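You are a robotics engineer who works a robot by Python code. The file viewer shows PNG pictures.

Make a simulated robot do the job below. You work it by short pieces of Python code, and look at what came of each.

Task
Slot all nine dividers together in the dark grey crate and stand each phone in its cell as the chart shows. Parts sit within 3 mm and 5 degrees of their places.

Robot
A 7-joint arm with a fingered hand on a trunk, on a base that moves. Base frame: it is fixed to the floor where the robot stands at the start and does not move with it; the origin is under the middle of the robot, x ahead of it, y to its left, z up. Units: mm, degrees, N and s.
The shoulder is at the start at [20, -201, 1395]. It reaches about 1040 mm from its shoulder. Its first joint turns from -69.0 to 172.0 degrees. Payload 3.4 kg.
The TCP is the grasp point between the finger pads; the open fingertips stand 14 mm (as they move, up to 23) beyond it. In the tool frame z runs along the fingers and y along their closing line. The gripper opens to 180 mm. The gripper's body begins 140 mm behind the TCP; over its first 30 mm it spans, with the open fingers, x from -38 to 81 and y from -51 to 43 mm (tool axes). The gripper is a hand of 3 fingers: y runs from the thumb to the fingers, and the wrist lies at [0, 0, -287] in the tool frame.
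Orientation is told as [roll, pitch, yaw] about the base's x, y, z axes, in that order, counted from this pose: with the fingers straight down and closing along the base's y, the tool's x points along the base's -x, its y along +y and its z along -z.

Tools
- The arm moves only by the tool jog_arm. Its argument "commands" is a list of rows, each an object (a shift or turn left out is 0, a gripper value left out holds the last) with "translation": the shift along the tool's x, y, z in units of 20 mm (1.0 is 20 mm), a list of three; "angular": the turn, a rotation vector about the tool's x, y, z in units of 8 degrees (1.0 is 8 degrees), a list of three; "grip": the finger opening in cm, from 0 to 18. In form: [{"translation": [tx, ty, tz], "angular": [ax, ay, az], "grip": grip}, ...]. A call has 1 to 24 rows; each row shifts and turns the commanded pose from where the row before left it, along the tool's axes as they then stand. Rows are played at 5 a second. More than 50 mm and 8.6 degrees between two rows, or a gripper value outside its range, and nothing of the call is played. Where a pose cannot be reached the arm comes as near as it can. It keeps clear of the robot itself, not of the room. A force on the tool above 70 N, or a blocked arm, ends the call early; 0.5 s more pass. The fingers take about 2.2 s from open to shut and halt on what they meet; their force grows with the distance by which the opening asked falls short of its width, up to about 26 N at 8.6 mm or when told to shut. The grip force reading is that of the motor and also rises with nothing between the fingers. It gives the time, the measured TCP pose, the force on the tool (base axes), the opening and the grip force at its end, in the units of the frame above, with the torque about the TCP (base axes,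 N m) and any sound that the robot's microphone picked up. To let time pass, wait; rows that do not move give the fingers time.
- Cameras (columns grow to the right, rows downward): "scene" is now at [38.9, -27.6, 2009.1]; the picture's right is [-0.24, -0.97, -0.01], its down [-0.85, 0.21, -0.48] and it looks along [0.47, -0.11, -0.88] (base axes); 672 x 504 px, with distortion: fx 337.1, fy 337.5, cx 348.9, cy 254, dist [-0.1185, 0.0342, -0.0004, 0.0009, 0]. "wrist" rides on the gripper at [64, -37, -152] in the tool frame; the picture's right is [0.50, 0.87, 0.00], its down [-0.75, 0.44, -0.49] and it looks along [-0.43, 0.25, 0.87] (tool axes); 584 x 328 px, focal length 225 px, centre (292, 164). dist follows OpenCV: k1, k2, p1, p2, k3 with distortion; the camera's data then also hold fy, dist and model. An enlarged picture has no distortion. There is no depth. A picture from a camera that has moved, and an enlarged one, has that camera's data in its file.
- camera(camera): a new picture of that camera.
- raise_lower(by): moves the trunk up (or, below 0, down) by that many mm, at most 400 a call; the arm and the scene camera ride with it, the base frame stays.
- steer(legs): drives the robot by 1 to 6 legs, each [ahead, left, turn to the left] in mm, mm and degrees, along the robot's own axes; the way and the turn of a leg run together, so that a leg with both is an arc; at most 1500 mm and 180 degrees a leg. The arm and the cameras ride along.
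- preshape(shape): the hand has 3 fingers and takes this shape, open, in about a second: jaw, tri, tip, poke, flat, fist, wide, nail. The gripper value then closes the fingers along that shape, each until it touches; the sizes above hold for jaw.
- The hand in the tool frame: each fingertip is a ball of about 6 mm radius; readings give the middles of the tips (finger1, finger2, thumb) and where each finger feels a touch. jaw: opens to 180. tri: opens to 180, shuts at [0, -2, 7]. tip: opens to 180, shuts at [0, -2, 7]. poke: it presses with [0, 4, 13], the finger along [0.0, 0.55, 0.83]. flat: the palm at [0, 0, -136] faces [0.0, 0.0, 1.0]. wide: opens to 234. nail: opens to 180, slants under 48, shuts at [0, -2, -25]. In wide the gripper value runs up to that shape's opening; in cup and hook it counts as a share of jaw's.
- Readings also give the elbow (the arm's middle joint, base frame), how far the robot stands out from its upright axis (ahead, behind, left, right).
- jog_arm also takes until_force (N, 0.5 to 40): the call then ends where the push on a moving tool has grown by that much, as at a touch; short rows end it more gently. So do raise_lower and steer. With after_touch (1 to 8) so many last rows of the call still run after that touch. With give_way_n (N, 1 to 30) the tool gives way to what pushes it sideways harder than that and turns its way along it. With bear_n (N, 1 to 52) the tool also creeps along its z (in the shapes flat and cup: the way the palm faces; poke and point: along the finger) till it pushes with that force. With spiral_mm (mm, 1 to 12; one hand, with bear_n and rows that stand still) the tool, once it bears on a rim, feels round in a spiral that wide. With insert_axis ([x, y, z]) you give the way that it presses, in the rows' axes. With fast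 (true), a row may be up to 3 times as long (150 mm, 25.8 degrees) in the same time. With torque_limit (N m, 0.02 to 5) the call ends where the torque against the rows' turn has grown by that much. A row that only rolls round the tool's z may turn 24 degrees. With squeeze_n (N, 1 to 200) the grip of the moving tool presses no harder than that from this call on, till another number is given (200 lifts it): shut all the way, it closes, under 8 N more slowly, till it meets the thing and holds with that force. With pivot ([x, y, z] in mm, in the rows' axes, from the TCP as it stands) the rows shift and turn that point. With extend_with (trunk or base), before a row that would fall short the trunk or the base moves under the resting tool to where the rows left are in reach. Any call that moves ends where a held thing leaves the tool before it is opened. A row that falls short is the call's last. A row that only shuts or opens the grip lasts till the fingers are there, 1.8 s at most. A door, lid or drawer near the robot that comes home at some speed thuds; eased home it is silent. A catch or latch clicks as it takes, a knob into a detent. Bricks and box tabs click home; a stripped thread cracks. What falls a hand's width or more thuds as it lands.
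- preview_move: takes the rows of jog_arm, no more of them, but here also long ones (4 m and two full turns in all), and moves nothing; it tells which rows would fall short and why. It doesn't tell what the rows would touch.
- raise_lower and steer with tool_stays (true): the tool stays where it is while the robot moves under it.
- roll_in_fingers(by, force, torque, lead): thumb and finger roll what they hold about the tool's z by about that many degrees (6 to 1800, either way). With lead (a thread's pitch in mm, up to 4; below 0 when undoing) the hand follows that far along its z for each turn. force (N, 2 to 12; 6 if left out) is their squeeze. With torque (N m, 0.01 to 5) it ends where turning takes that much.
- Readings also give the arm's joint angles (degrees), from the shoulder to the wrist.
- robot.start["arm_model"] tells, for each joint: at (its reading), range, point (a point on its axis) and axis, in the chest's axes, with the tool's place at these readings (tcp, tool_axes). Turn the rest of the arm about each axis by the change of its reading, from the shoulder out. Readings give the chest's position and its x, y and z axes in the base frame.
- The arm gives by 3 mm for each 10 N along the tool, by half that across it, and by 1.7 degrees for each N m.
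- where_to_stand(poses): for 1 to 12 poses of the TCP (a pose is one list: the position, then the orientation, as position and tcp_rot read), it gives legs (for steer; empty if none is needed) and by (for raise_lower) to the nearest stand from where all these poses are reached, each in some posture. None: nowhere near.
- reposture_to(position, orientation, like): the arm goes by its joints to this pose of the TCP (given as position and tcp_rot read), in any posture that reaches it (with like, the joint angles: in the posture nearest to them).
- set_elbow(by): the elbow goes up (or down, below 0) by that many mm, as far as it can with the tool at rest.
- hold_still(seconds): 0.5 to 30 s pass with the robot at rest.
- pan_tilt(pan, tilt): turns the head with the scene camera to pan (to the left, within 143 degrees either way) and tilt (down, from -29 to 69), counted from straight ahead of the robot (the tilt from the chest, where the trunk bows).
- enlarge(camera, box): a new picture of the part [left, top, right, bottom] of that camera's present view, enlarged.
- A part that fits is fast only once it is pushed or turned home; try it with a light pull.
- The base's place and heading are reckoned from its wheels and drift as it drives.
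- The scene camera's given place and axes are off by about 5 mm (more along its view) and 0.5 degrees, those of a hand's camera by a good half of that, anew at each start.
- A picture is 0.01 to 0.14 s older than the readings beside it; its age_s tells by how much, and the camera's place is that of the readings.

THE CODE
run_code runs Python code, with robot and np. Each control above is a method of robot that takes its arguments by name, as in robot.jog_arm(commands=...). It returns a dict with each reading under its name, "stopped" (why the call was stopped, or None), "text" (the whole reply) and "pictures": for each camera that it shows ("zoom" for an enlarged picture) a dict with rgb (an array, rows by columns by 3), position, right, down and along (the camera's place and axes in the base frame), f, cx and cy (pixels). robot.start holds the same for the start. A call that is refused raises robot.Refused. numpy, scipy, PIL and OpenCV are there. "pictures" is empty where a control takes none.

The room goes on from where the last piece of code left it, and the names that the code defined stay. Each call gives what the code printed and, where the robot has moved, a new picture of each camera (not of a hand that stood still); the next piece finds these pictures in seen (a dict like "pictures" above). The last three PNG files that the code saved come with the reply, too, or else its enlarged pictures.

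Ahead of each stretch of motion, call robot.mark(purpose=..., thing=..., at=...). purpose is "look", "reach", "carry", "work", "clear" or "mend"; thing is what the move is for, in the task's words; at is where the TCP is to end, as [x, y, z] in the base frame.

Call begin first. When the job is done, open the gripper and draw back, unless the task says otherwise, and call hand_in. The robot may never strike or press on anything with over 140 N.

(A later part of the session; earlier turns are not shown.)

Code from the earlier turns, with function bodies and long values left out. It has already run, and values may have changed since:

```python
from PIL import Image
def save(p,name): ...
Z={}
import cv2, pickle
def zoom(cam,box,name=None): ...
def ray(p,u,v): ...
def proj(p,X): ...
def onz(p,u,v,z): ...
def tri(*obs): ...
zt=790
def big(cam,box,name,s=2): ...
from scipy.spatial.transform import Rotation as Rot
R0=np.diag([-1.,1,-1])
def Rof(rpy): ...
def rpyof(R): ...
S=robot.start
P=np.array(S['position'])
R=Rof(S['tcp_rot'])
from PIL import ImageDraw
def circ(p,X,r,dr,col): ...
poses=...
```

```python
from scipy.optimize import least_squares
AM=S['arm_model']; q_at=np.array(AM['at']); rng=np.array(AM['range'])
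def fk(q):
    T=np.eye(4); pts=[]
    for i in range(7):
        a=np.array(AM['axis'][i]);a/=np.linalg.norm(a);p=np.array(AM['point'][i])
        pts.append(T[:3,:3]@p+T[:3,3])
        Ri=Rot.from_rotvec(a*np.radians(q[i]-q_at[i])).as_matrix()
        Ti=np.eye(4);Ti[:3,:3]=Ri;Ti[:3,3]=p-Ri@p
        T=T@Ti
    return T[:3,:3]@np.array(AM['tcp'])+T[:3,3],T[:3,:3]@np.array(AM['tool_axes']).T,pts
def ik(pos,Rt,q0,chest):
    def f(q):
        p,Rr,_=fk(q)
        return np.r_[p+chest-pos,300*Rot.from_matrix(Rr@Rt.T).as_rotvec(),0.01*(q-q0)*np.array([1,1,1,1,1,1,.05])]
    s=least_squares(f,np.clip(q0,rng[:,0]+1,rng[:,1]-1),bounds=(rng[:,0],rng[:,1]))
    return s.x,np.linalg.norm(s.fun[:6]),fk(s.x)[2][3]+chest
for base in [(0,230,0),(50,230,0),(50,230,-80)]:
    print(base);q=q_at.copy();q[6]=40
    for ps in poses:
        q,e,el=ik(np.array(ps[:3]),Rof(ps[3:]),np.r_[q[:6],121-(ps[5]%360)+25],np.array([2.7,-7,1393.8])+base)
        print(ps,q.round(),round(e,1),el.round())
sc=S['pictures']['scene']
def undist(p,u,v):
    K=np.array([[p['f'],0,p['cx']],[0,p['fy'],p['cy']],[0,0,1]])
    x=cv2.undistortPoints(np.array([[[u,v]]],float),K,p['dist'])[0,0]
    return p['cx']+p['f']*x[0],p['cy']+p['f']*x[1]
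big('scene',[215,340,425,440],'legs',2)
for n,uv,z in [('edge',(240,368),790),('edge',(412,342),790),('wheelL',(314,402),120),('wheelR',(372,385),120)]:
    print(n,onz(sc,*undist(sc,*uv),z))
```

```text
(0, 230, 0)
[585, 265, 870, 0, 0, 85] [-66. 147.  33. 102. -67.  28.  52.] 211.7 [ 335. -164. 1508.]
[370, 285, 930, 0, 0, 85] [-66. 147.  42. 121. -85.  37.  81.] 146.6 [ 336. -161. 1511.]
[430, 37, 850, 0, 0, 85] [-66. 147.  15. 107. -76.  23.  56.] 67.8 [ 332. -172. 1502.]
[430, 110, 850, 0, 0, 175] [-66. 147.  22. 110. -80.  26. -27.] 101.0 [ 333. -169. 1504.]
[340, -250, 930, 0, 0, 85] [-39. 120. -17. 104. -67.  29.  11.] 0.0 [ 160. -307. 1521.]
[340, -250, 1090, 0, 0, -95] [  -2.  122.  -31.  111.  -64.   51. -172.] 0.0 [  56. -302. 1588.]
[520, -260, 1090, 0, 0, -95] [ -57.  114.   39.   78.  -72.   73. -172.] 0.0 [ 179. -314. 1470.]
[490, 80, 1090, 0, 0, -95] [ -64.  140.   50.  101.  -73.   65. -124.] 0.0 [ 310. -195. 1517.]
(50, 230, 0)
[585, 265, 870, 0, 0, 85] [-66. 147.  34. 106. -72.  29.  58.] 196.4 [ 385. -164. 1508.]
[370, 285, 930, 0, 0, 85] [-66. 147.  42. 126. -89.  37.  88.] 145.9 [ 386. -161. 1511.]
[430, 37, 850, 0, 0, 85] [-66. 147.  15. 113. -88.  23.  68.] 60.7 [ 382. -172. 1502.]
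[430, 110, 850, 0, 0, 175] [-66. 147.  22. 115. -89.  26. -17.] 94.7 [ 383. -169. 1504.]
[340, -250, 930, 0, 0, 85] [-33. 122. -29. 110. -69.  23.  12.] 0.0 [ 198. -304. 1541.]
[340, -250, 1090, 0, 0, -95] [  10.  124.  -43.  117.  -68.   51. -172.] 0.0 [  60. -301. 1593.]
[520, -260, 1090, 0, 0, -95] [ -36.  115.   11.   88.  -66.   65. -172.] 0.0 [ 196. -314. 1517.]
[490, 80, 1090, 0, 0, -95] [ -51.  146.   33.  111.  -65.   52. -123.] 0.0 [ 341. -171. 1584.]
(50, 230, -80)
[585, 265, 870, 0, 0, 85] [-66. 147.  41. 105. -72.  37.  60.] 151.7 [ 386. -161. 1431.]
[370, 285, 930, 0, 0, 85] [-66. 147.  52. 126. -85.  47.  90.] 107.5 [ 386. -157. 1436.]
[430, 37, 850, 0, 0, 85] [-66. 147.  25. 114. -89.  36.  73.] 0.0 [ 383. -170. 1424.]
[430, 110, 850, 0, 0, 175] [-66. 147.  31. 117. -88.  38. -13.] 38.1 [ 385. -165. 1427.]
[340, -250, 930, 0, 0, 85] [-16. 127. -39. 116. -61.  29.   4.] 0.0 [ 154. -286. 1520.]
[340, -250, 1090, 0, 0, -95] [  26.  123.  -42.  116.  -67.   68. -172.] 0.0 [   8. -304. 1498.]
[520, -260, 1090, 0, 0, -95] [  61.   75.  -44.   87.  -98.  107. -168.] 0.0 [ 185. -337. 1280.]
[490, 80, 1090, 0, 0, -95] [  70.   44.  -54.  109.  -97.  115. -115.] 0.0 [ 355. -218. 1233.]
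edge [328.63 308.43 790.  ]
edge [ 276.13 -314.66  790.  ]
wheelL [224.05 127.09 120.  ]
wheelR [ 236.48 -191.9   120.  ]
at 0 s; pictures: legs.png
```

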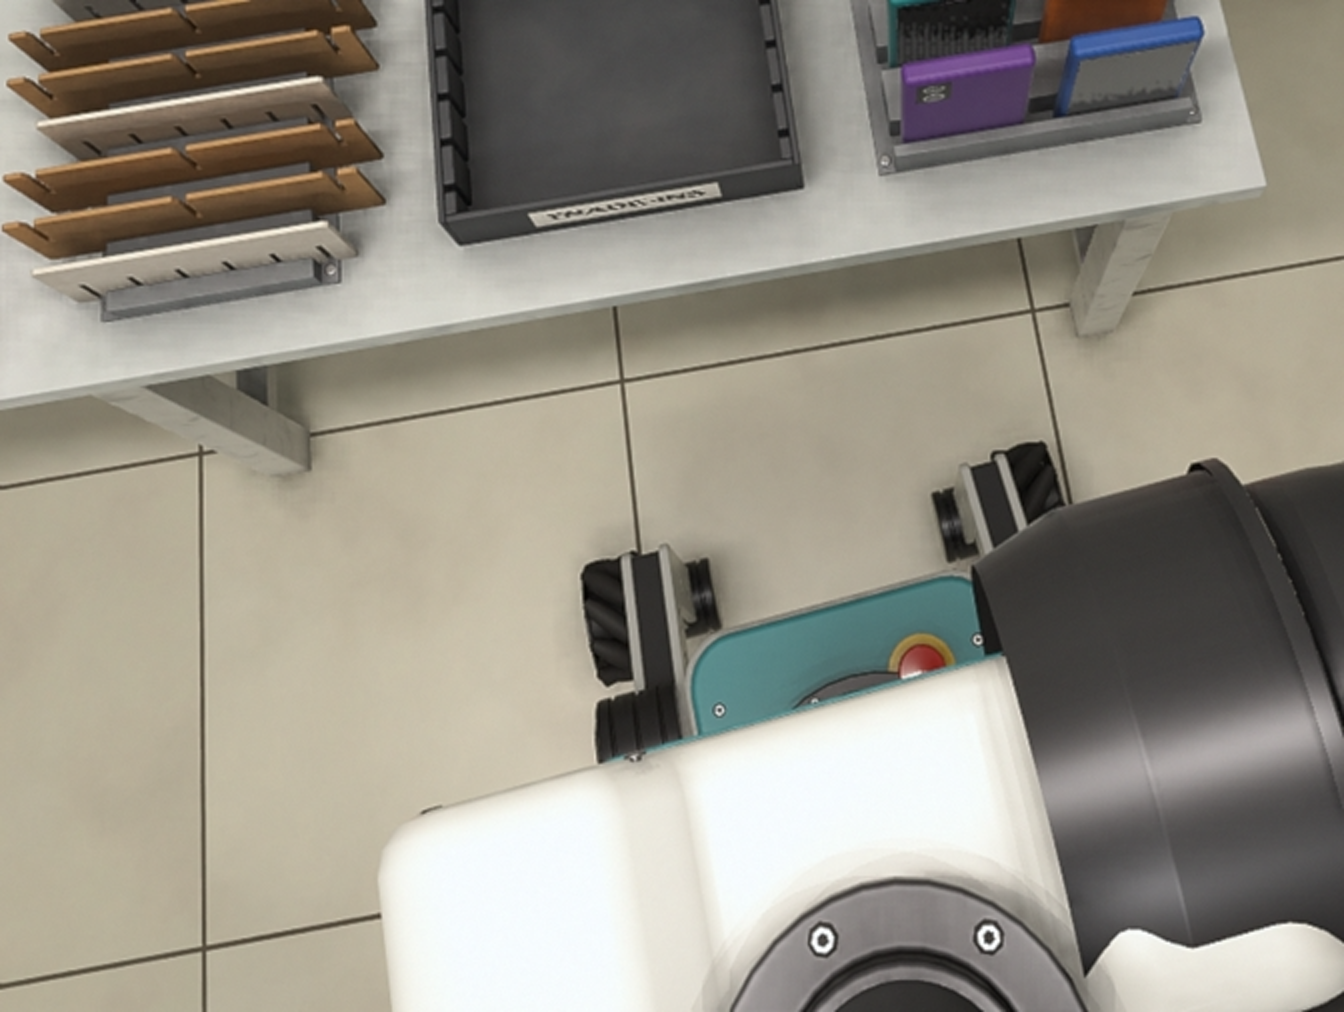

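```python
from scipy.spatial.transform import Slerp
def rows_from(P0,R0_,poses,grips=None):
    rows=[];p=np.array(P0,float);Rc=R0_
    for i,(q,Rq) in enumerate(poses):
        t=Rc.T@(np.array(q,float)-p); a=Rot.from_matrix(Rc.T@Rq).as_rotvec(degrees=True)
        r={'translation':[float(x) for x in t/20],'angular':[float(x) for x in a/8]}
        if grips is not None and grips[i] is not None: r['grip']=float(grips[i])
        rows.append(r);p=np.array(q,float);Rc=Rq
    return rows
for base in [(0,230,0),(0,300,0),(0,300,-120)]:
    b=np.array(base)
    seq=[[560,265,1000,0,0,85],[585,265,870,0,0,85],[430,37,950,0,0,85],[430,37,850,0,0,85],[370,285,950,0,0,85],[430,110,850,0,0,175],[400,0,1090,0,0,85],[340,-250,930,0,0,85],[520,-260,1090,0,0,85],[490,0,1090,0,0,175],[490,80,1090,0,0,265],[490,80,930,0,0,265]]
    r=robot.preview_move(commands=rows_from(P,R,[(np.array(s[:3])-b,Rof(s[3:])) for s in seq]))
    print(base,r['text'])
    q=np.array([70,50,-55,100,-90,90,60.])
    for ps in seq:
        q,e,el=ik(np.array(ps[:3]),Rof(ps[3:]),np.r_[[60,55,-55,100,-90,90],121-(ps[5]%360)+25],np.array([2.7,-7,1393.8])+base)
        print(ps,q.round(),round(e,1),el.round())
```

```text
(0, 230, 0) would fall short: row 1, 2, 3, 4, 5, 6, 7, 12 (row 1: joint 1, 2 at its end (1 is at the shoulder); short by 192.0 mm and 35.0 degrees; another posture of the arm reaches the last pose; with extend_with the robot looks for a place from which the rows are in reach)
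fingertips at the last pose, as now bent (base frame): [[544.0, -70.0, 923.0], [530.0, -235.0, 923.0], [394.0, -140.0, 923.0]]
[560, 265, 1000, 0, 0, 85] [  70.   15.  -73.   73. -112.   94.   59.] 0.0 [ 380.  -43. 1273.]
[585, 265, 870, 0, 0, 85] [  62.   10.  -75.   57. -118.   82.   50.] 0.0 [ 363.   -8. 1221.]
[430, 37, 950, 0, 0, 85] [  53.   53.  -67.  108. -112.   89.   56.] 0.0 [ 233. -261. 1256.]
[430, 37, 850, 0, 0, 85] [  47.   50.  -71.  100. -119.   79.   53.] 0.0 [ 226. -245. 1218.]
[370, 285, 950, 0, 0, 85] [  60.   20.  -80.  104. -117.   96.   85.] 0.0 [ 348.  -71. 1217.]
[430, 110, 850, 0, 0, 175] [  49.   41.  -74.   98. -121.   82.  -30.] 0.0 [ 262. -200. 1201.]
[400, 0, 1090, 0, 0, 85] [ 62.  62. -59. 118. -99. 101.  57.] 0.0 [ 211. -296. 1316.]
[340, -250, 930, 0, 0, 85] [ 44.  91. -72. 103. -96.  62.  18.] 0.0 [  44. -355. 1387.]
[520, -260, 1090, 0, 0, 85] [  63.   70.  -56.   77. -100.   97.    9.] 0.0 [ 170. -322. 1343.]
[490, 0, 1090, 0, 0, 175] [  67.   54.  -61.  101. -102.  102.  -42.] 0.0 [ 258. -263. 1312.]
[490, 80, 1090, 0, 0, 265] [  69.   44.  -64.  101. -103.  103. -123.] 0.0 [ 304. -216. 1305.]
[490, 80, 930, 0, 0, 265] [  57.   43.  -70.   95. -114.   88. -127.] 0.0 [ 281. -209. 1240.]
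(0, 300, 0) would fall short: row 1, 2, 3, 4, 5, 6, 7, 12 (row 1: joint 1, 2 at its end (1 is at the shoulder); short by 133.0 mm and 28.0 degrees; another posture of the arm reaches the last pose; with extend_with the robot looks for a place from which the rows are in reach)
fingertips at the last pose, as now bent (base frame): [[544.0, -140.0, 923.0], [530.0, -305.0, 924.0], [394.0, -210.0, 923.0]]
[560, 265, 1000, 0, 0, 85] [  68.   24.  -71.   79. -111.   95.   55.] 0.0 [ 362.  -32. 1271.]
[585, 265, 870, 0, 0, 85] [  60.   19.  -74.   63. -117.   82.   47.] 0.0 [ 350.    3. 1219.]
[430, 37, 950, 0, 0, 85] [  51.   62.  -65.  107. -109.   85.   47.] 0.0 [ 191. -225. 1277.]
[430, 37, 850, 0, 0, 85] [  44.   57.  -68.   98. -116.   76.   45.] 0.0 [ 191. -209. 1239.]
[370, 285, 950, 0, 0, 85] [  58.   30.  -77.  111. -117.   95.   81.] 0.0 [ 320.  -69. 1220.]
[430, 110, 850, 0, 0, 175] [  47.   49.  -71.  100. -119.   79.  -37.] 0.0 [ 227. -173. 1218.]
[400, 0, 1090, 0, 0, 85] [ 59.  72. -57. 116. -97.  97.  46.] 0.0 [ 155. -257. 1337.]
[340, -250, 930, 0, 0, 85] [ 44.  93. -75.  93. -89.  60.   5.] 0.0 [  34. -286. 1397.]
[520, -260, 1090, 0, 0, 85] [  64.   71.  -56.   68. -101.   96.   -1.] 0.0 [ 164. -255. 1348.]
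[490, 0, 1090, 0, 0, 175] [  64.   61.  -59.   99. -100.  100.  -51.] 0.0 [ 217. -224. 1321.]
[490, 80, 1090, 0, 0, 265] [  67.   52.  -62.  101. -102.  102. -131.] 0.0 [ 264. -188. 1311.]
[490, 80, 930, 0, 0, 265] [  54.   50.  -67.   95. -112.   86. -134.] 0.0 [ 246. -179. 1252.]
(0, 300, -120) would fall short: row 1, 2, 3, 5, 6 (row 1: joint 1, 2 at its end (1 is at the shoulder); short by 88.0 mm and 18.0 degrees; another posture of the arm reaches the last pose; with extend_with the robot looks for a place from which the rows are in reach)
fingertips at the last pose, as now bent (base frame): [[544.0, -140.0, 1043.0], [530.0, -305.0, 1044.0], [393.0, -210.0, 1043.0]]
[560, 265, 1000, 0, 0, 85] [  78.   24.  -68.   81. -104.  104.   58.] 0.0 [ 378.  -32. 1210.]
[585, 265, 870, 0, 0, 85] [  68.   22.  -71.   73. -112.   93.   51.] 0.0 [ 367.  -18. 1151.]
[430, 37, 950, 0, 0, 85] [  60.   64.  -59.  112. -100.   98.   49.] 0.0 [ 200. -232. 1195.]
[430, 37, 850, 0, 0, 85] [  52.   62.  -64.  108. -108.   87.   47.] 0.0 [ 191. -228. 1164.]
[370, 285, 950, 0, 0, 85] [  69.   29.  -72.  115. -104.  104.   86.] 0.0 [ 351.  -63. 1159.]
[430, 110, 850, 0, 0, 175] [  55.   53.  -67.  109. -111.   91.  -34.] 0.0 [ 237. -191. 1142.]
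[400, 0, 1090, 0, 0, 85] [ 71.  69. -51. 113. -88. 112.  48.] 0.0 [ 182. -249. 1244.]
[340, -250, 930, 0, 0, 85] [ 55. 100. -70.  99. -86.  75.   5.] 0.0 [  -3. -284. 1308.]
[520, -260, 1090, 0, 0, 85] [  77.   69.  -54.   65. -105.  110.   -3.] 0.0 [ 182. -250. 1261.]
[490, 0, 1090, 0, 0, 175] [ 76.  59. -55.  97. -95. 113. -50.] 0.0 [ 240. -216. 1242.]
[490, 80, 1090, 0, 0, 265] [  78.   50.  -58.   99.  -94.  113. -129.] 0.0 [ 286. -178. 1240.]
[490, 80, 930, 0, 0, 265] [  63.   52.  -63.  101. -104.   98. -132.] 0.0 [ 258. -188. 1176.]
at 0 s; pictures: scene, wrist
```

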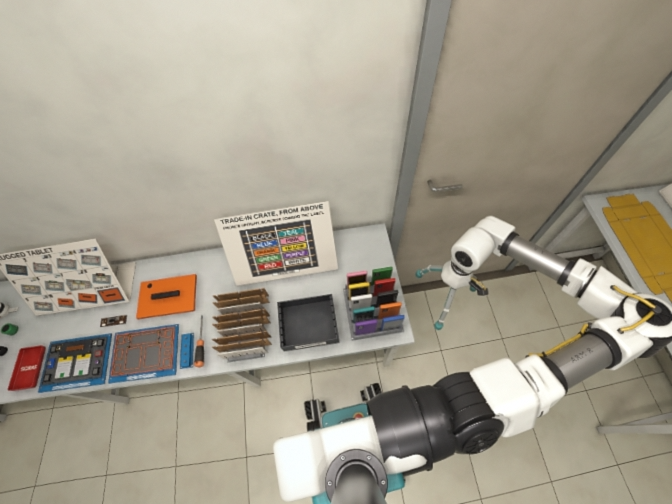

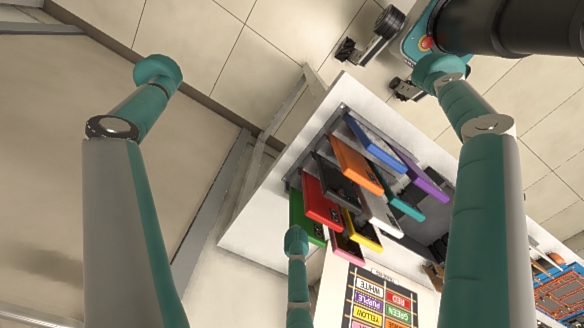

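```python
print(onz(Z['legs'],290,472,0),onz(Z['legs'],310,470,0),onz(Z['legs'],600,560,120),onz(Z['legs'],1030,445,120))
big('scene',[210,195,345,296],'chart2')
A0={k:Z[k] for k in ['rack2','crate2','phones2','chart2','w0','w1','w2']}
LOG=[]
def show(r,keys=('time_s','position','tcp_rot','contact_force','wrist_torque','width','finger_force','fingertips','joint angles','stopped')):
    global last
    last=r;LOG.append({k:v for k,v in r.items() if k!='pictures'})
    print({k:r[k] for k in keys if k in r})
    ex=[l for l in r['text'].split('\n') if l.split(':')[0] not in ('time_s','position','tcp_rot','contact_force','wrist_torque','width','finger_force','shape','fingertips','joint angles','elbow','trunk travel left (down, up)','robot x, y, heading','stands out','chest position','chest axes','head pan, tilt')]
    if ex: print('  >>',ex)
robot.mark(purpose='reach',thing='dividers',at=[345,-124,1033])
r=robot.steer(legs=[[0,260,0]]);print(r['text']);last=r
```

```text
[390.84 437.08   0.  ] [388.22 419.08   0.  ] [238.35 162.2  120.  ] [ 240.31 -215.09  120.  ]
time_s: 2.5
position: [344.4, -118.7, 1031.9]
tcp_rot: [0.1, 0.1, 0.3]
contact_force: [0.3, -0.3, -0.1]
wrist_torque: [-0.01, 0.02, 0.03]
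width: 180.0
finger_force: 0.0
shape: jaw
fingertips: [[83.7, 48.3, 6.8], [-82.3, 47.9, 6.5], [-0.6, -96.0, 6.6]]
joint angles: [-29.7, 94.9, 15.3, 119.0, -93.5, 75.5, 121.3]
elbow: [66.5, -323.0, 1415.0]
trunk travel left (down, up): [-500.0, 42.0]
robot x, y, heading: [-0.6, 263.5, 0.1]
stands out: [436.0, 282.0, 271.0, 665.0]
chest position: [1.7, 254.2, 1395.1]
chest axes: [[1.0, 0.0036, -0.0026], [-0.0036, 1.0, 0.0055], [0.0026, -0.0055, 1.0]]
head pan, tilt: [-13.6, 61.3]
at 3 s; pictures: scene, wrist, chart2.png
```

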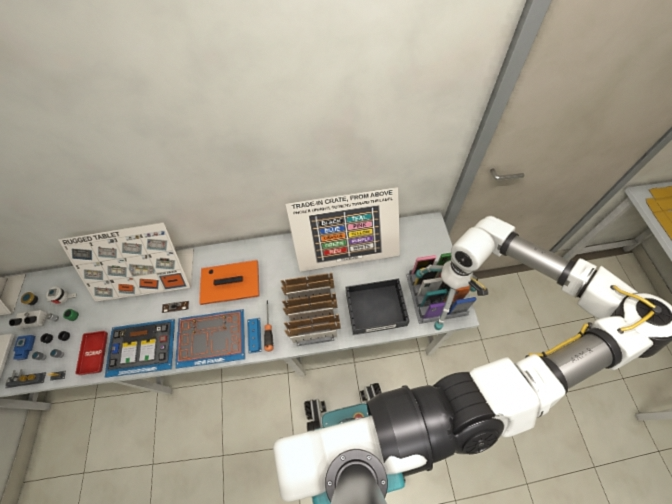

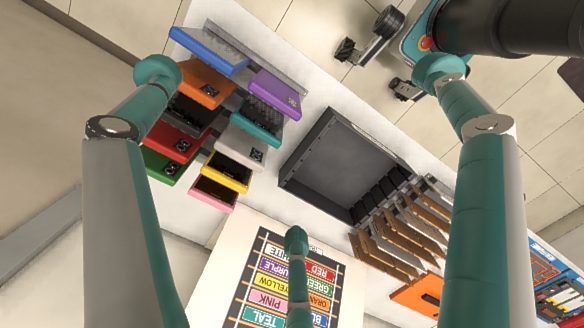

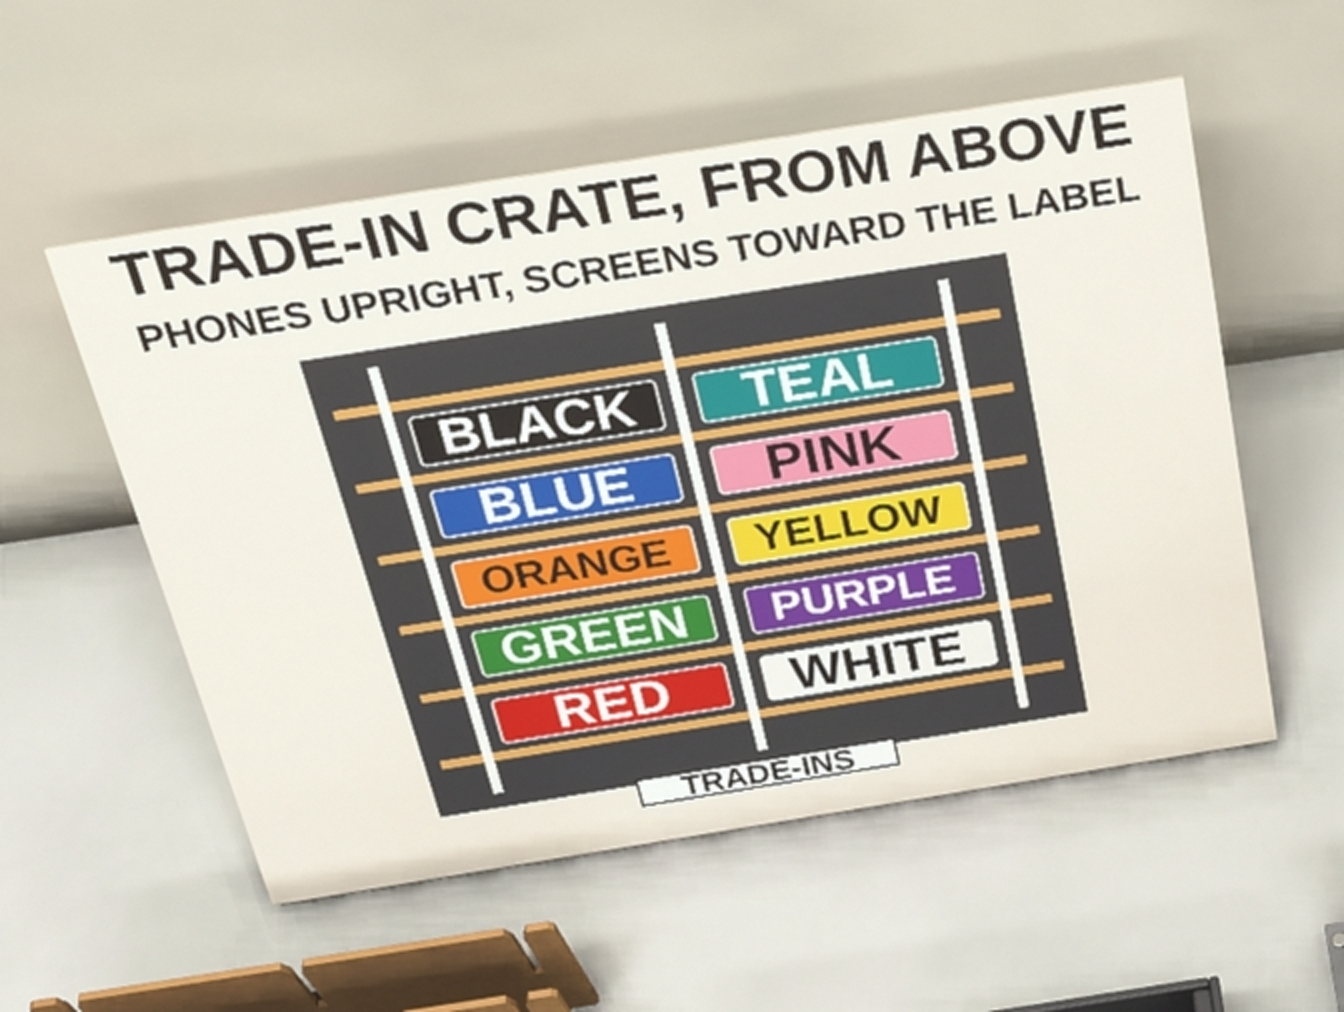

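```python
def big(cam,box,name,s=2):
    p=zoom(cam,box)
    q=dict(p); q['rgb']=cv2.resize(p['rgb'],None,fx=s,fy=s,interpolation=cv2.INTER_CUBIC)
    q['f']=p['f']*s; q['cx']=(p['cx']+.5)*s-.5; q['cy']=(p['cy']+.5)*s-.5
    q['cam']=cam; q['tcp']=(np.array(last['position']),np.array(last['tcp_rot'])); q['t']=last['time_s']; q['raw']=p
    Z[name]=q; save(q,name+'.png'); return q
big('scene',[280,180,410,280],'s1_chart');big('scene',[400,245,480,330],'s1_phones');
big('wrist',[130,15,320,120],'w1_phA');big('wrist',[130,110,320,220],'w1_phB');big('wrist',[340,165,460,290],'w1_rack')
big('scene',[272,268,350,348],'s1_rack');big('scene',[338,272,416,340],'s1_crate');big('wrist',[272,100,430,235],'w1_crate');
```

```text
at 3 s; pictures: s1_rack.png, s1_crate.png, w1_crate.png
```

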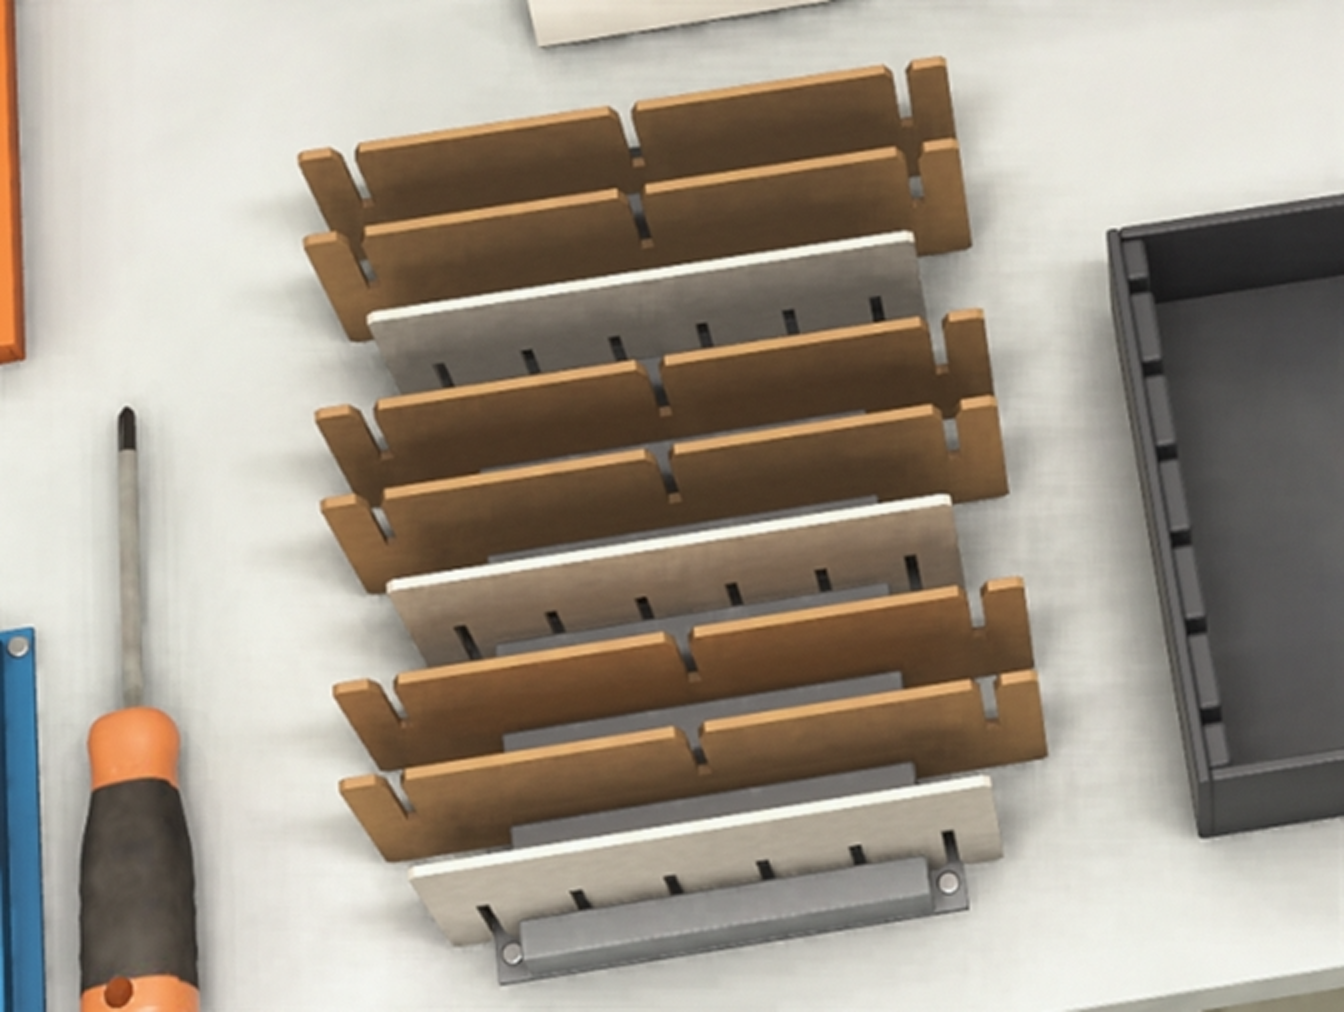

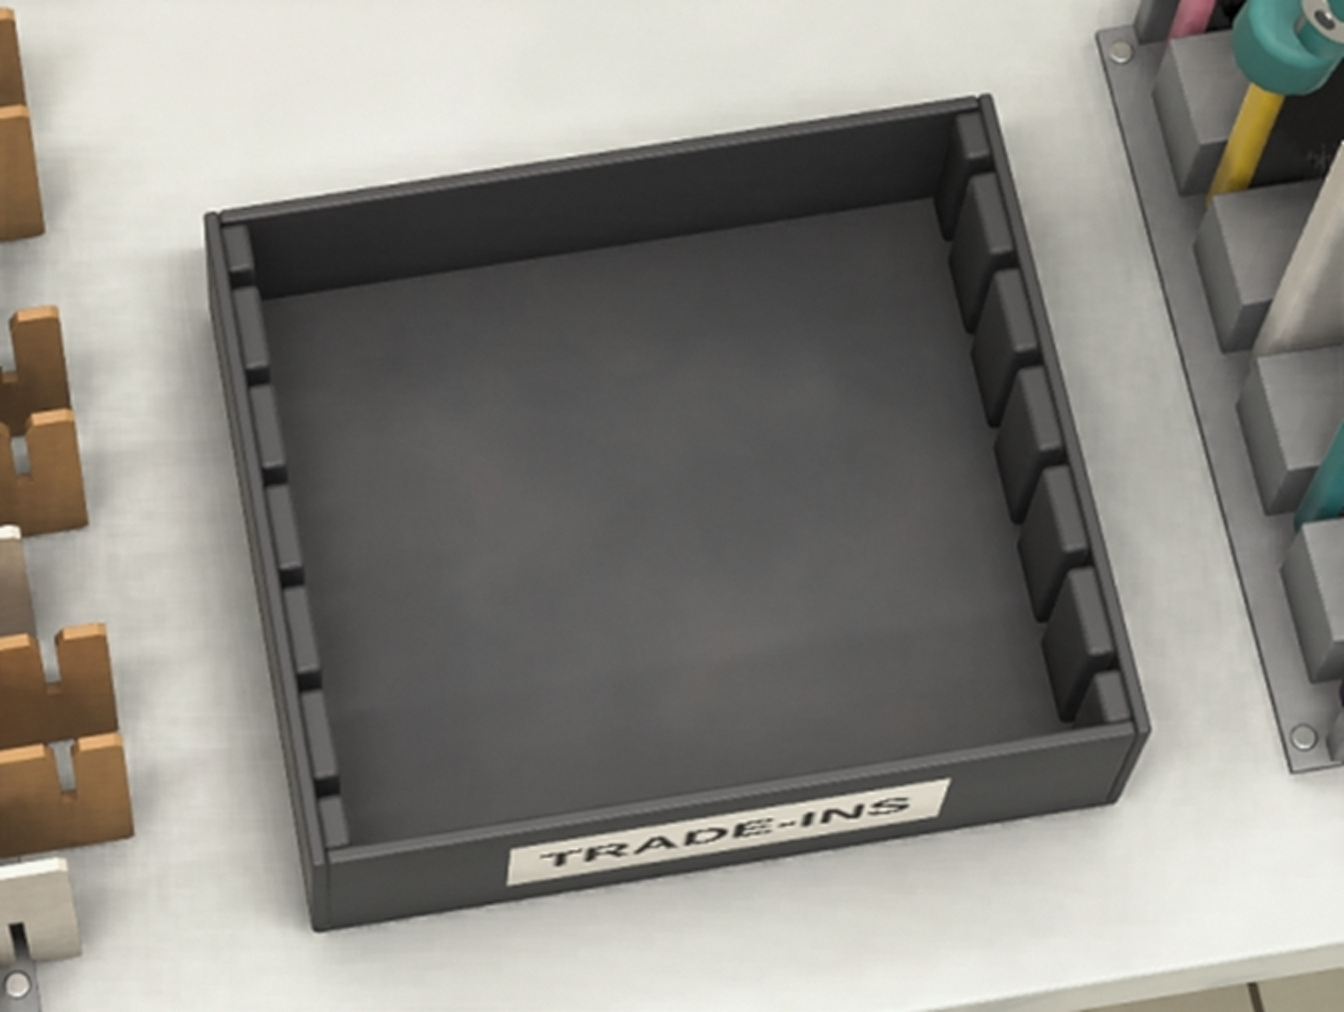

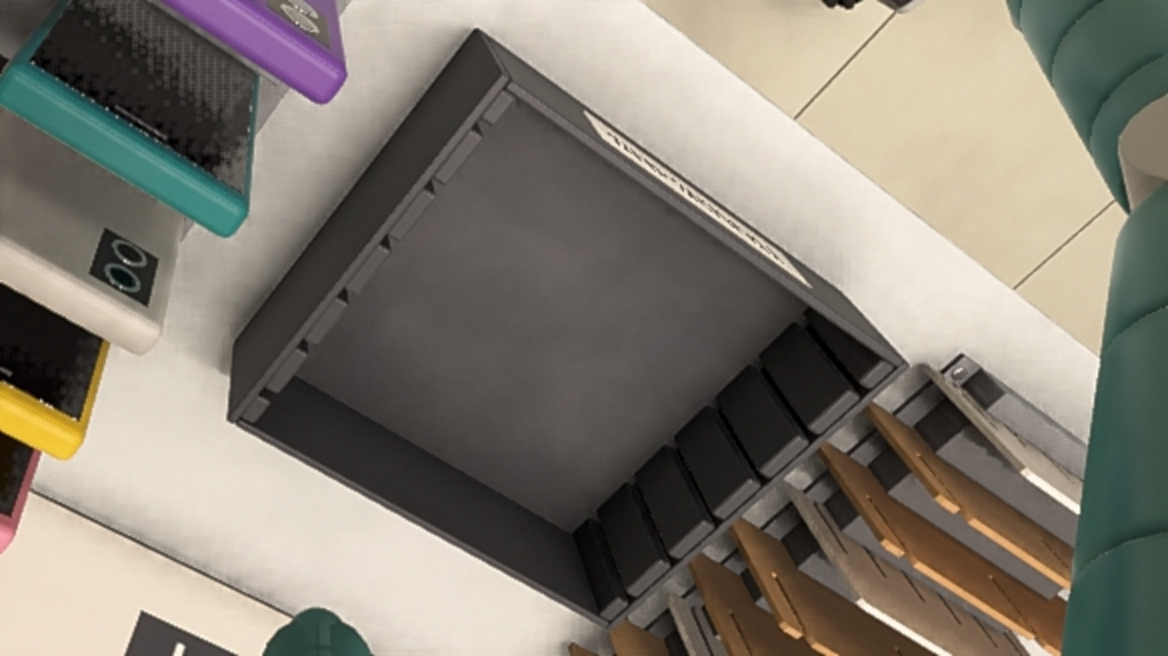

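View /workdir/runs/start0/w1_rack.png

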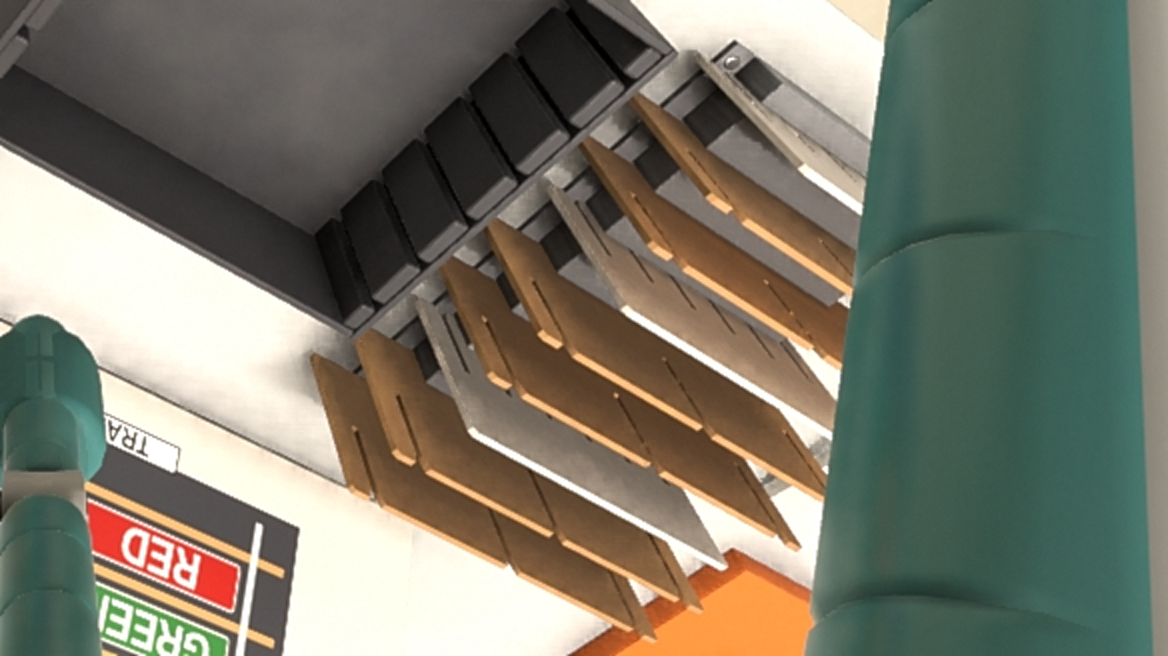

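View /workdir/runs/start0/w1_phA.png

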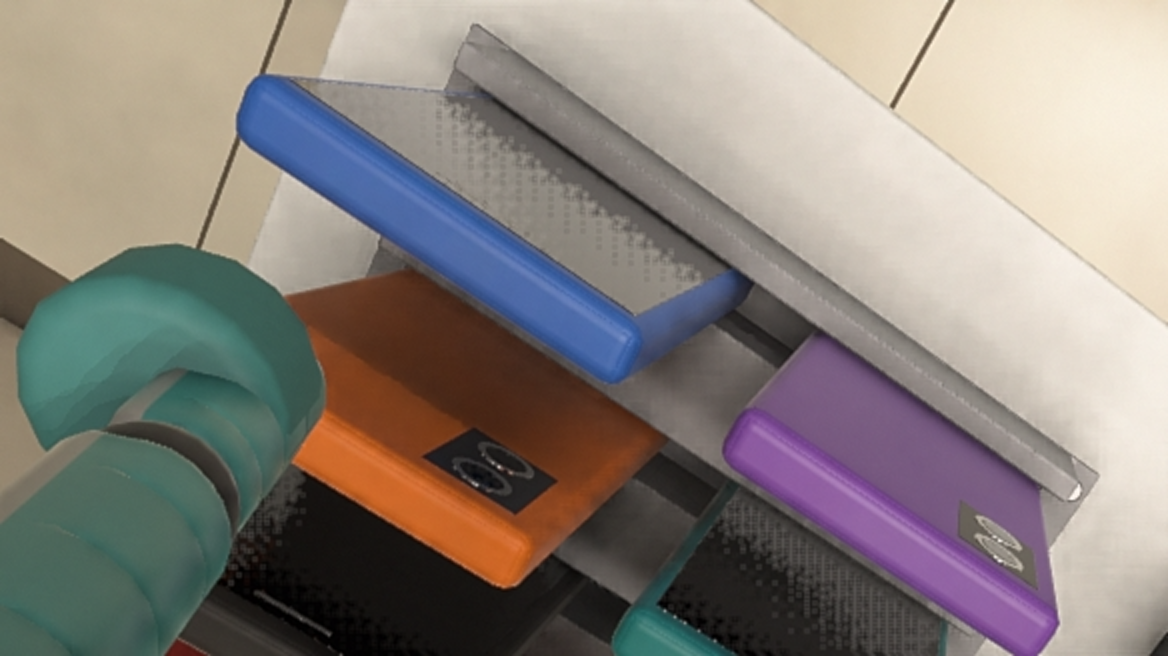

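View /workdir/runs/start0/s1_chart.png

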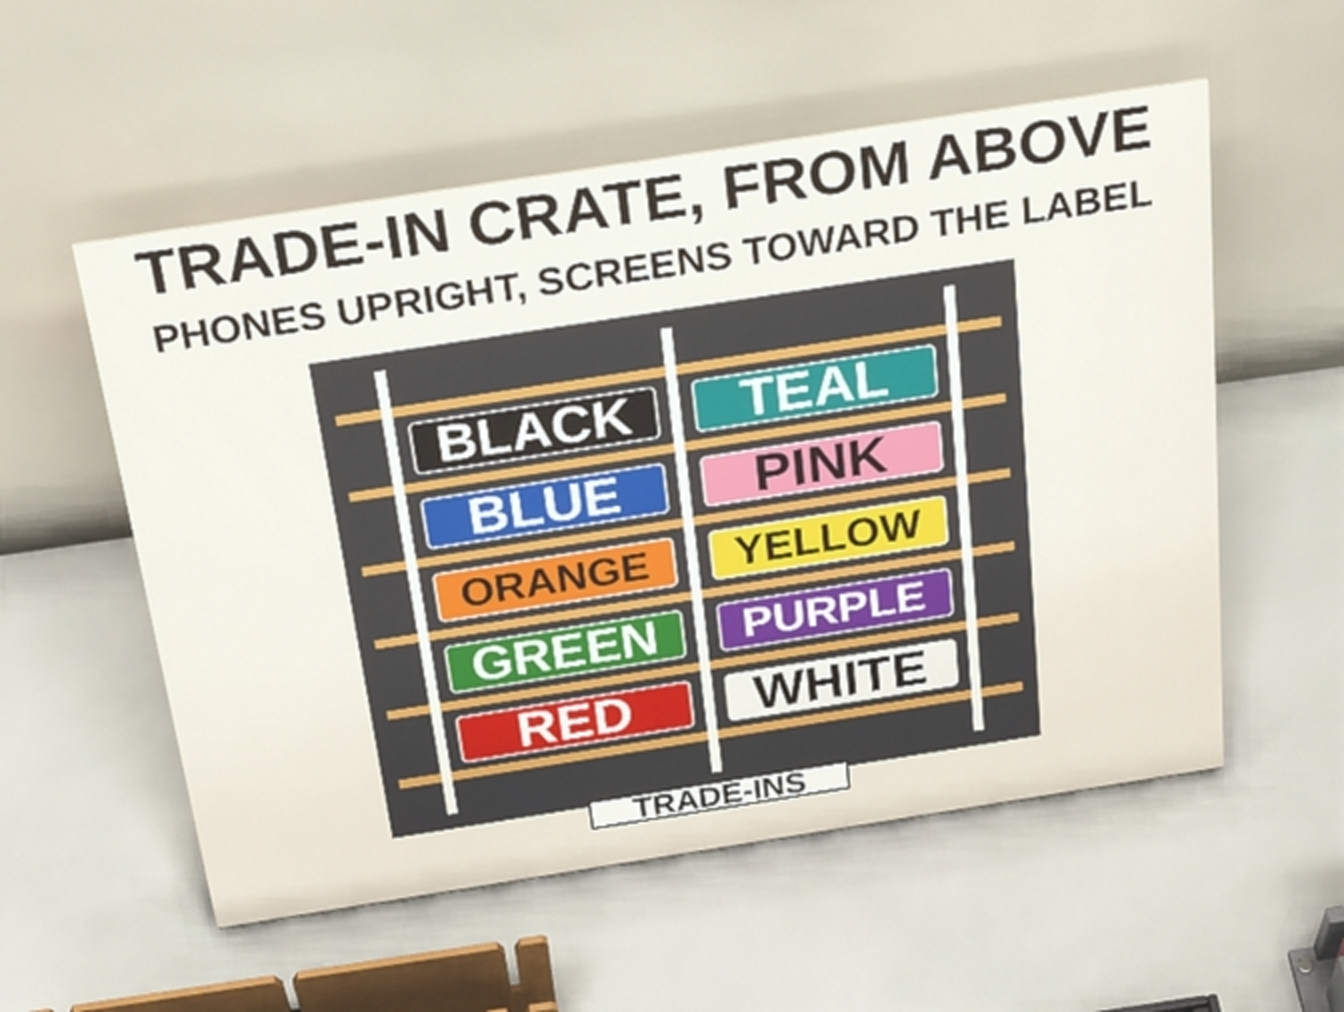

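```python
for n,a,b in [('chart TL',(45,249),(72,244)),('chart TR',(1183,76),(1208,79)),('chart BL',(275,904),(219,927)),('chart BR',(1277,739),(1223,766))]:
    print(n,tri((Z['chart2'],*a),(Z['s1_chart'],*b)))
for n,a,b,c in [('B9 R',(946,64),(943,62),(352,488)),('B9 L',(315,161),(301,157),(655,638)),('B2 R',(973,676),(1035,675),(709,197)),('W4 R',(908,500),(949,500),(623,310)),('W7 L',(365,321),(369,318),(725,567)),('screw',(926,868),(948,882),(732,62)),('B2 bottomR',(1032,741),(1047,757),(640,95))]:
    print(n,tri((Z['rack2'],*a),(Z['s1_rack'],*b),(Z['w1_rack'],*c)),tri((Z['s1_rack'],*b),(Z['w1_rack'],*c)))
for n,a,b,c in [('crate FR top',(1016,59),(990,96),(229,420)),('NL top',(220,893),(310,865),(907,366)),('NR bottom',(1128,808),(1116,802),(478,28)),('label R',(913,796),(950,779),(591,123))]:
    print(n,tri((Z['crate2'],*a),(Z['s1_crate'],*b),(Z['w1_crate'],*c)),tri((Z['s1_crate'],*b),(Z['w1_crate'],*c)))
```

```text
chart TL (array([ 819.68,  292.67, 1019.65]), [1.1, 1.1])
chart TR (array([ 790.34, -127.74, 1027.2 ]), [0.5, 0.5])
chart BL (array([668.24, 299.27, 758.06]), [0.6, 0.6])
chart BR (array([ 639.18, -120.52,  766.55]), [0.6, 0.6])
B9 R (array([580.61, 174.91, 859.25]), [4.3, 3.3, 5.8]) (array([580.19, 177.33, 858.32]), [4.2, 4.2])
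B9 L (array([597.21, 369.22, 854.6 ]), [3.7, 3.4, 5.4]) (array([596.78, 371.52, 853.87]), [4.1, 4.1])
B2 R (array([390.15, 188.7 , 858.82]), [2.5, 2.3, 1.3]) (array([390.52, 190.61, 858.  ]), [1.1, 1.1])
W4 R (array([446.1 , 201.41, 858.75]), [2.8, 2.4, 2.1]) (array([446.31, 203.52, 857.81]), [1.6, 1.6])
W7 L (array([541.12, 356.35, 855.39]), [3.3, 3.1, 4.2]) (array([540.96, 358.67, 854.63]), [3.2, 3.2])
screw (array([359.12, 223.95, 783.29]), [2.9, 2.3, 0.8]) (array([359.63, 226.11, 782.3 ]), [0.5, 0.5])
B2 bottomR (array([384.38, 186.77, 800.81]), [4.7, 3.6, 1.5]) (array([385.14, 190.27, 799.01]), [0.3, 0.3])
crate FR top (array([501.68, -64.32, 854.52]), [6.2, 3.4, 6.9]) (array([500.8 , -61.28, 854.01]), [4.4, 4.4])
NL top (array([355.6 , 149.91, 840.86]), [3.0, 2.3, 0.9]) (array([356.01, 152.1 , 839.77]), [0.2, 0.2])
NR bottom (array([335.85, -52.26, 802.25]), [5.5, 3.0, 3.2]) (array([336.64, -49.39, 800.86]), [1.3, 1.3])
label R (array([341.77,  -6.82, 831.67]), [2.7, 2.1, 1.3]) (array([341.94,  -5.21, 830.46]), [1.0, 1.0])
at 3 s; pictures: none, as the robot has not moved
```

```python
ch=np.array(last['chest position']);q0=np.array(last['joint angles'])
tgt=np.array([555,262,985.]);
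for like in ([68,24,-71,79,-111,95,55],[55,40,-55,79,-100,85,55]):
    q1,e,el=ik(tgt,Rof([0,0,85.5]),np.array(like,float),ch);print(q1.round(),e,el)
    for s in np.linspace(0,1,9):
        p,Rr,pts=fk(q0+(q1-q0)*s);tips=[p+ch+Rr@np.array(t) for t in S['fingertips']]
        print(round(s,2),(p+ch).round(),rpyof(Rr).round(),round(min(t[2] for t in tips)),(pts[3]+ch).round())
```

```text
[  67.   20.  -72.   76. -113.   93.   57.] 0.00015430637756091962 [ 366.96  -41.77 1262.95]
0.0 [ 342. -117. 1039.] [-1.  0.  0.] 1032 [  67. -321. 1420.]
0.12 [ 350. -133. 1011.] [ 4. -0. -0.] 998 [  42. -323. 1363.]
0.25 [ 364. -117.  975.] [ 9. -1.  3.] 953 [  43. -312. 1301.]
0.38 [389. -71. 941.] [14. -2. 10.] 911 [  69. -289. 1243.]
0.5 [421.  -4. 920.] [18. -4. 21.] 884 [ 118. -256. 1199.]
0.62 [456.  74. 915.] [18. -7. 35.] 879 [ 181. -212. 1178.]
0.75 [489. 151. 926.] [15. -9. 51.] 895 [ 251. -161. 1181.]
0.88 [521. 215. 950.] [ 8. -7. 69.] 930 [ 315. -103. 1211.]
1.0 [555. 262. 985.] [-0. -0. 86.] 978 [ 367.  -42. 1263.]
[  66.   20.  -69.   77. -115.   95.   56.] 0.0007991371869884922 [ 363.91  -39.55 1253.72]
0.0 [ 342. -117. 1039.] [-1.  0.  0.] 1032 [  67. -321. 1420.]
0.12 [ 351. -135. 1011.] [ 3. -1. -0.] 999 [  42. -323. 1363.]
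0.25 [ 365. -121.  975.] [ 8. -1.  3.] 954 [  42. -312. 1300.]
0.38 [388. -76. 941.] [13. -2. 10.] 912 [  67. -289. 1242.]
0.5 [421. -10. 919.] [17. -4. 21.] 885 [ 115. -255. 1198.]
0.62 [456.  67. 913.] [18. -6. 35.] 878 [ 178. -212. 1174.]
0.75 [490. 145. 924.] [15. -8. 51.] 894 [ 247. -160. 1176.]
0.88 [522. 212. 949.] [ 8. -7. 68.] 929 [ 312. -102. 1204.]
1.0 [555. 262. 985.] [-0. -0. 86.] 978 [ 364.  -40. 1254.]
at 3 s; pictures: none, as the robot has not moved
```

```python
def selfmotion(q,dz,steps=10):
    p0,Rr0,pts=fk(q);z0=pts[3][2];out=[]
    for k in range(1,steps+1):
        def f(x):
            p,Rr,pt=fk(x)
            return np.r_[p-p0,300*Rot.from_matrix(Rr@Rr0.T).as_rotvec(),0.3*(pt[3][2]-(z0+dz*k/steps)),0.001*(x-q)]
        s=least_squares(f,np.clip(q,rng[:,0]+.1,rng[:,1]-.1),bounds=(rng[:,0],rng[:,1]));q=s.x
        print(q.round(),(fk(q)[2][3]+ch).round(),np.abs(s.fun[:7]).max().round(1))
    return q
qq=selfmotion(q0,-200,20)
for tgt in ([430,100,1070.],[470,200,1050.]):
    q1,e,el=ik(np.array(tgt),Rof([0,0,70]),np.array([55,50,-55,100,-100,95,55.]),ch);print(q1.round(),e,el)
    for s in np.linspace(0,1,9):
        p,Rr,pts=fk(q0+(q1-q0)*s);tips=[p+ch+Rr@np.array(t) for t in S['fingertips']]
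        print(round(s,2),(p+ch).round(),rpyof(Rr).round(),round(min(t[2] for t in tips)),(pts[3]+ch).round())
```

```text
[-37.  93.  24. 119. -94.  77. 121.] [  64. -322. 1410.] 0.0
[-56.  92.  44. 119. -95.  79. 121.] [  62. -322. 1400.] 0.0
[-66.  92.  54. 119. -95.  79. 121.] [  61. -323. 1397.] 2.1
[-66.  91.  54. 119. -96.  79. 121.] [  59. -323. 1396.] 5.0
[-66.  91.  54. 119. -96.  79. 121.] [  58. -323. 1396.] 7.8
[-66.  91.  54. 119. -96.  79. 121.] [  57. -323. 1395.] 10.7
[-66.  91.  54. 119. -96.  79. 120.] [  56. -323. 1395.] 13.5
[-66.  91.  54. 119. -96.  79. 120.] [  55. -323. 1394.] 16.4
[-66.  90.  54. 119. -96.  79. 120.] [  54. -323. 1394.] 19.2
[-66.  90.  54. 120. -96.  79. 120.] [  52. -323. 1393.] 22.1
[  -3.   77.    1.  119. -103.   94.  118.] [  47. -314. 1310.] 0.0
[  -3.   75.    2.  119. -104.   96.  118.] [  46. -311. 1300.] 0.0
[  -4.   74.    3.  119. -105.   98.  117.] [  45. -309. 1290.] 0.0
[  -3.   72.    4.  119. -106.   99.  117.] [  45. -306. 1280.] 0.0
[  -3.   70.    5.  120. -107.  101.  116.] [  44. -302. 1270.] 0.0
[  -3.   69.    6.  120. -108.  103.  116.] [  44. -299. 1260.] 0.0
[  -3.   67.    7.  120. -109.  105.  115.] [  44. -295. 1250.] 0.0
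[  -3.   65.    8.  120. -110.  106.  114.] [  44. -290. 1240.] 0.0
[  -2.   63.    9.  120. -111.  108.  114.] [  44. -286. 1230.] 0.0
[  -2.   62.   10.  120. -112.  110.  113.] [  45. -281. 1220.] 0.0
[  61.   48.  -59.  112. -105.  104.   77.] 0.0004000098326501302 [ 268.8  -208.59 1277.8 ]
0.0 [ 342. -117. 1039.] [-1.  0.  0.] 1032 [  67. -321. 1420.]
0.12 [ 337. -120. 1032.] [1. 0. 3.] 1023 [  49. -323. 1386.]
0.25 [ 338. -106. 1023.] [4. 0. 7.] 1009 [  46. -321. 1349.]
0.38 [ 346.  -79. 1015.] [ 7. -0. 14.] 997 [  58. -313. 1311.]
0.5 [ 359.  -43. 1013.] [ 9. -1. 22.] 991 [  84. -301. 1279.]
0.62 [ 376.   -2. 1017.] [10. -3. 33.] 994 [ 122. -284. 1257.]
0.75 [ 394.   37. 1028.] [ 8. -4. 44.] 1008 [ 169. -262. 1248.]
0.88 [ 412.   73. 1046.] [ 5. -3. 57.] 1032 [ 219. -237. 1255.]
1.0 [ 430.  100. 1070.] [ 0. -0. 70.] 1063 [ 269. -209. 1278.]
[  64.   32.  -64.  101. -110.  104.   81.] 0.00065223526541314 [ 332.45 -121.16 1262.68]
0.0 [ 342. -117. 1039.] [-1.  0.  0.] 1032 [  67. -321. 1420.]
0.12 [ 340. -122. 1023.] [3. 0. 0.] 1012 [  45. -323. 1373.]
0.25 [ 345. -103. 1003.] [7. 1. 3.] 985 [  44. -317. 1322.]
0.38 [360. -63. 986.] [11.  0.  9.] 961 [  63. -302. 1273.]
0.5 [381. -10. 978.] [14. -1. 18.] 949 [ 102. -278. 1233.]
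0.62 [405.  50. 982.] [15. -3. 29.] 951 [ 155. -248. 1209.]
0.75 [428. 109. 997.] [13. -5. 42.] 969 [ 216. -211. 1206.]
0.88 [ 449.  161. 1020.] [ 7. -4. 56.] 1001 [ 278. -168. 1224.]
1.0 [ 470.  200. 1050.] [ 0. -0. 70.] 1043 [ 332. -121. 1263.]
at 3 s; pictures: none, as the robot has not moved
```

```python
q1,e,el=ik(np.array([455,140,1060.]),Rof([0,0,85.5]),np.array([58,45,-58,100,-105,98,55.]),ch);print(q1)
robot.mark(purpose='reach',thing='brown divider',at=[455,140,1060])
r=robot.reposture_to(position=[455,140,1060],orientation=[0,0,85.5],like=[float(x) for x in q1]);print(r['text']);last=r
```

```text
[  62.24   41.27  -61.14  106.34 -107.26  104.25   62.14]
time_s: 7.3
position: [453.9, 140.0, 1059.9]
tcp_rot: [0.0, 0.1, 85.5]
contact_force: [-0.5, -0.7, 0.8]
wrist_torque: [0.03, -0.03, 0.0]
width: 180.0
finger_force: 0.0
shape: jaw
fingertips: [[83.7, 48.3, 6.8], [-82.3, 47.9, 6.5], [-0.6, -96.0, 6.6]]
joint angles: [62.6, 40.8, -60.8, 107.1, -107.5, 105.6, 63.3]
elbow: [301.0, -170.6, 1265.4]
trunk travel left (down, up): [-500.0, 42.0]
robot x, y, heading: [2.4, 258.3, 0.1]
stands out: [564.0, 280.0, 271.0, 518.0]
chest position: [4.3, 256.1, 1393.1]
chest axes: [[1.0, 0.0036, -0.004], [-0.0036, 1.0, 0.0039], [0.004, -0.0039, 1.0]]
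head pan, tilt: [-13.6, 61.3]
at 7 s; pictures: scene, wrist
```

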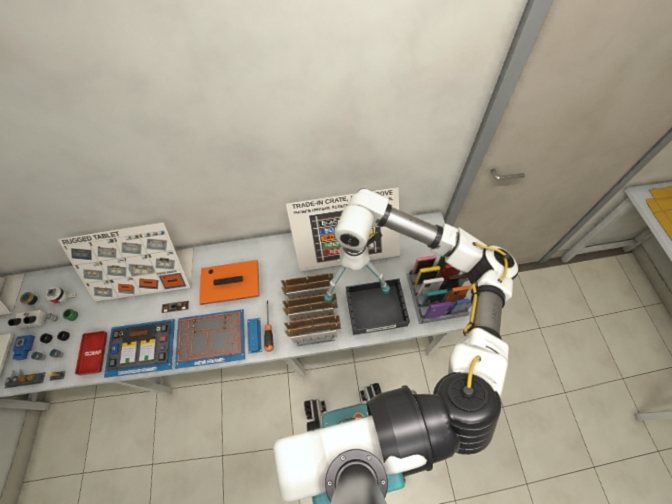

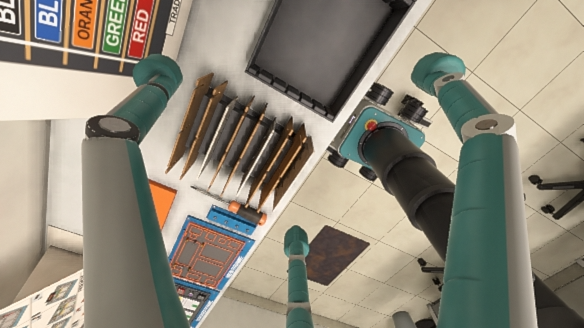

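```python
big('scene',[400,245,480,330],'s2_phones');big('scene',[272,268,350,348],'s2_rack');big('scene',[338,272,416,340],'s2_crate')
big('wrist',[160,65,325,215],'w2_rack');big('wrist',[235,0,420,125],'w2_crate');big('wrist',[0,0,200,85],'w2_chart');
```

```text
at 7 s; pictures: w2_rack.png, w2_crate.png, w2_chart.png
```

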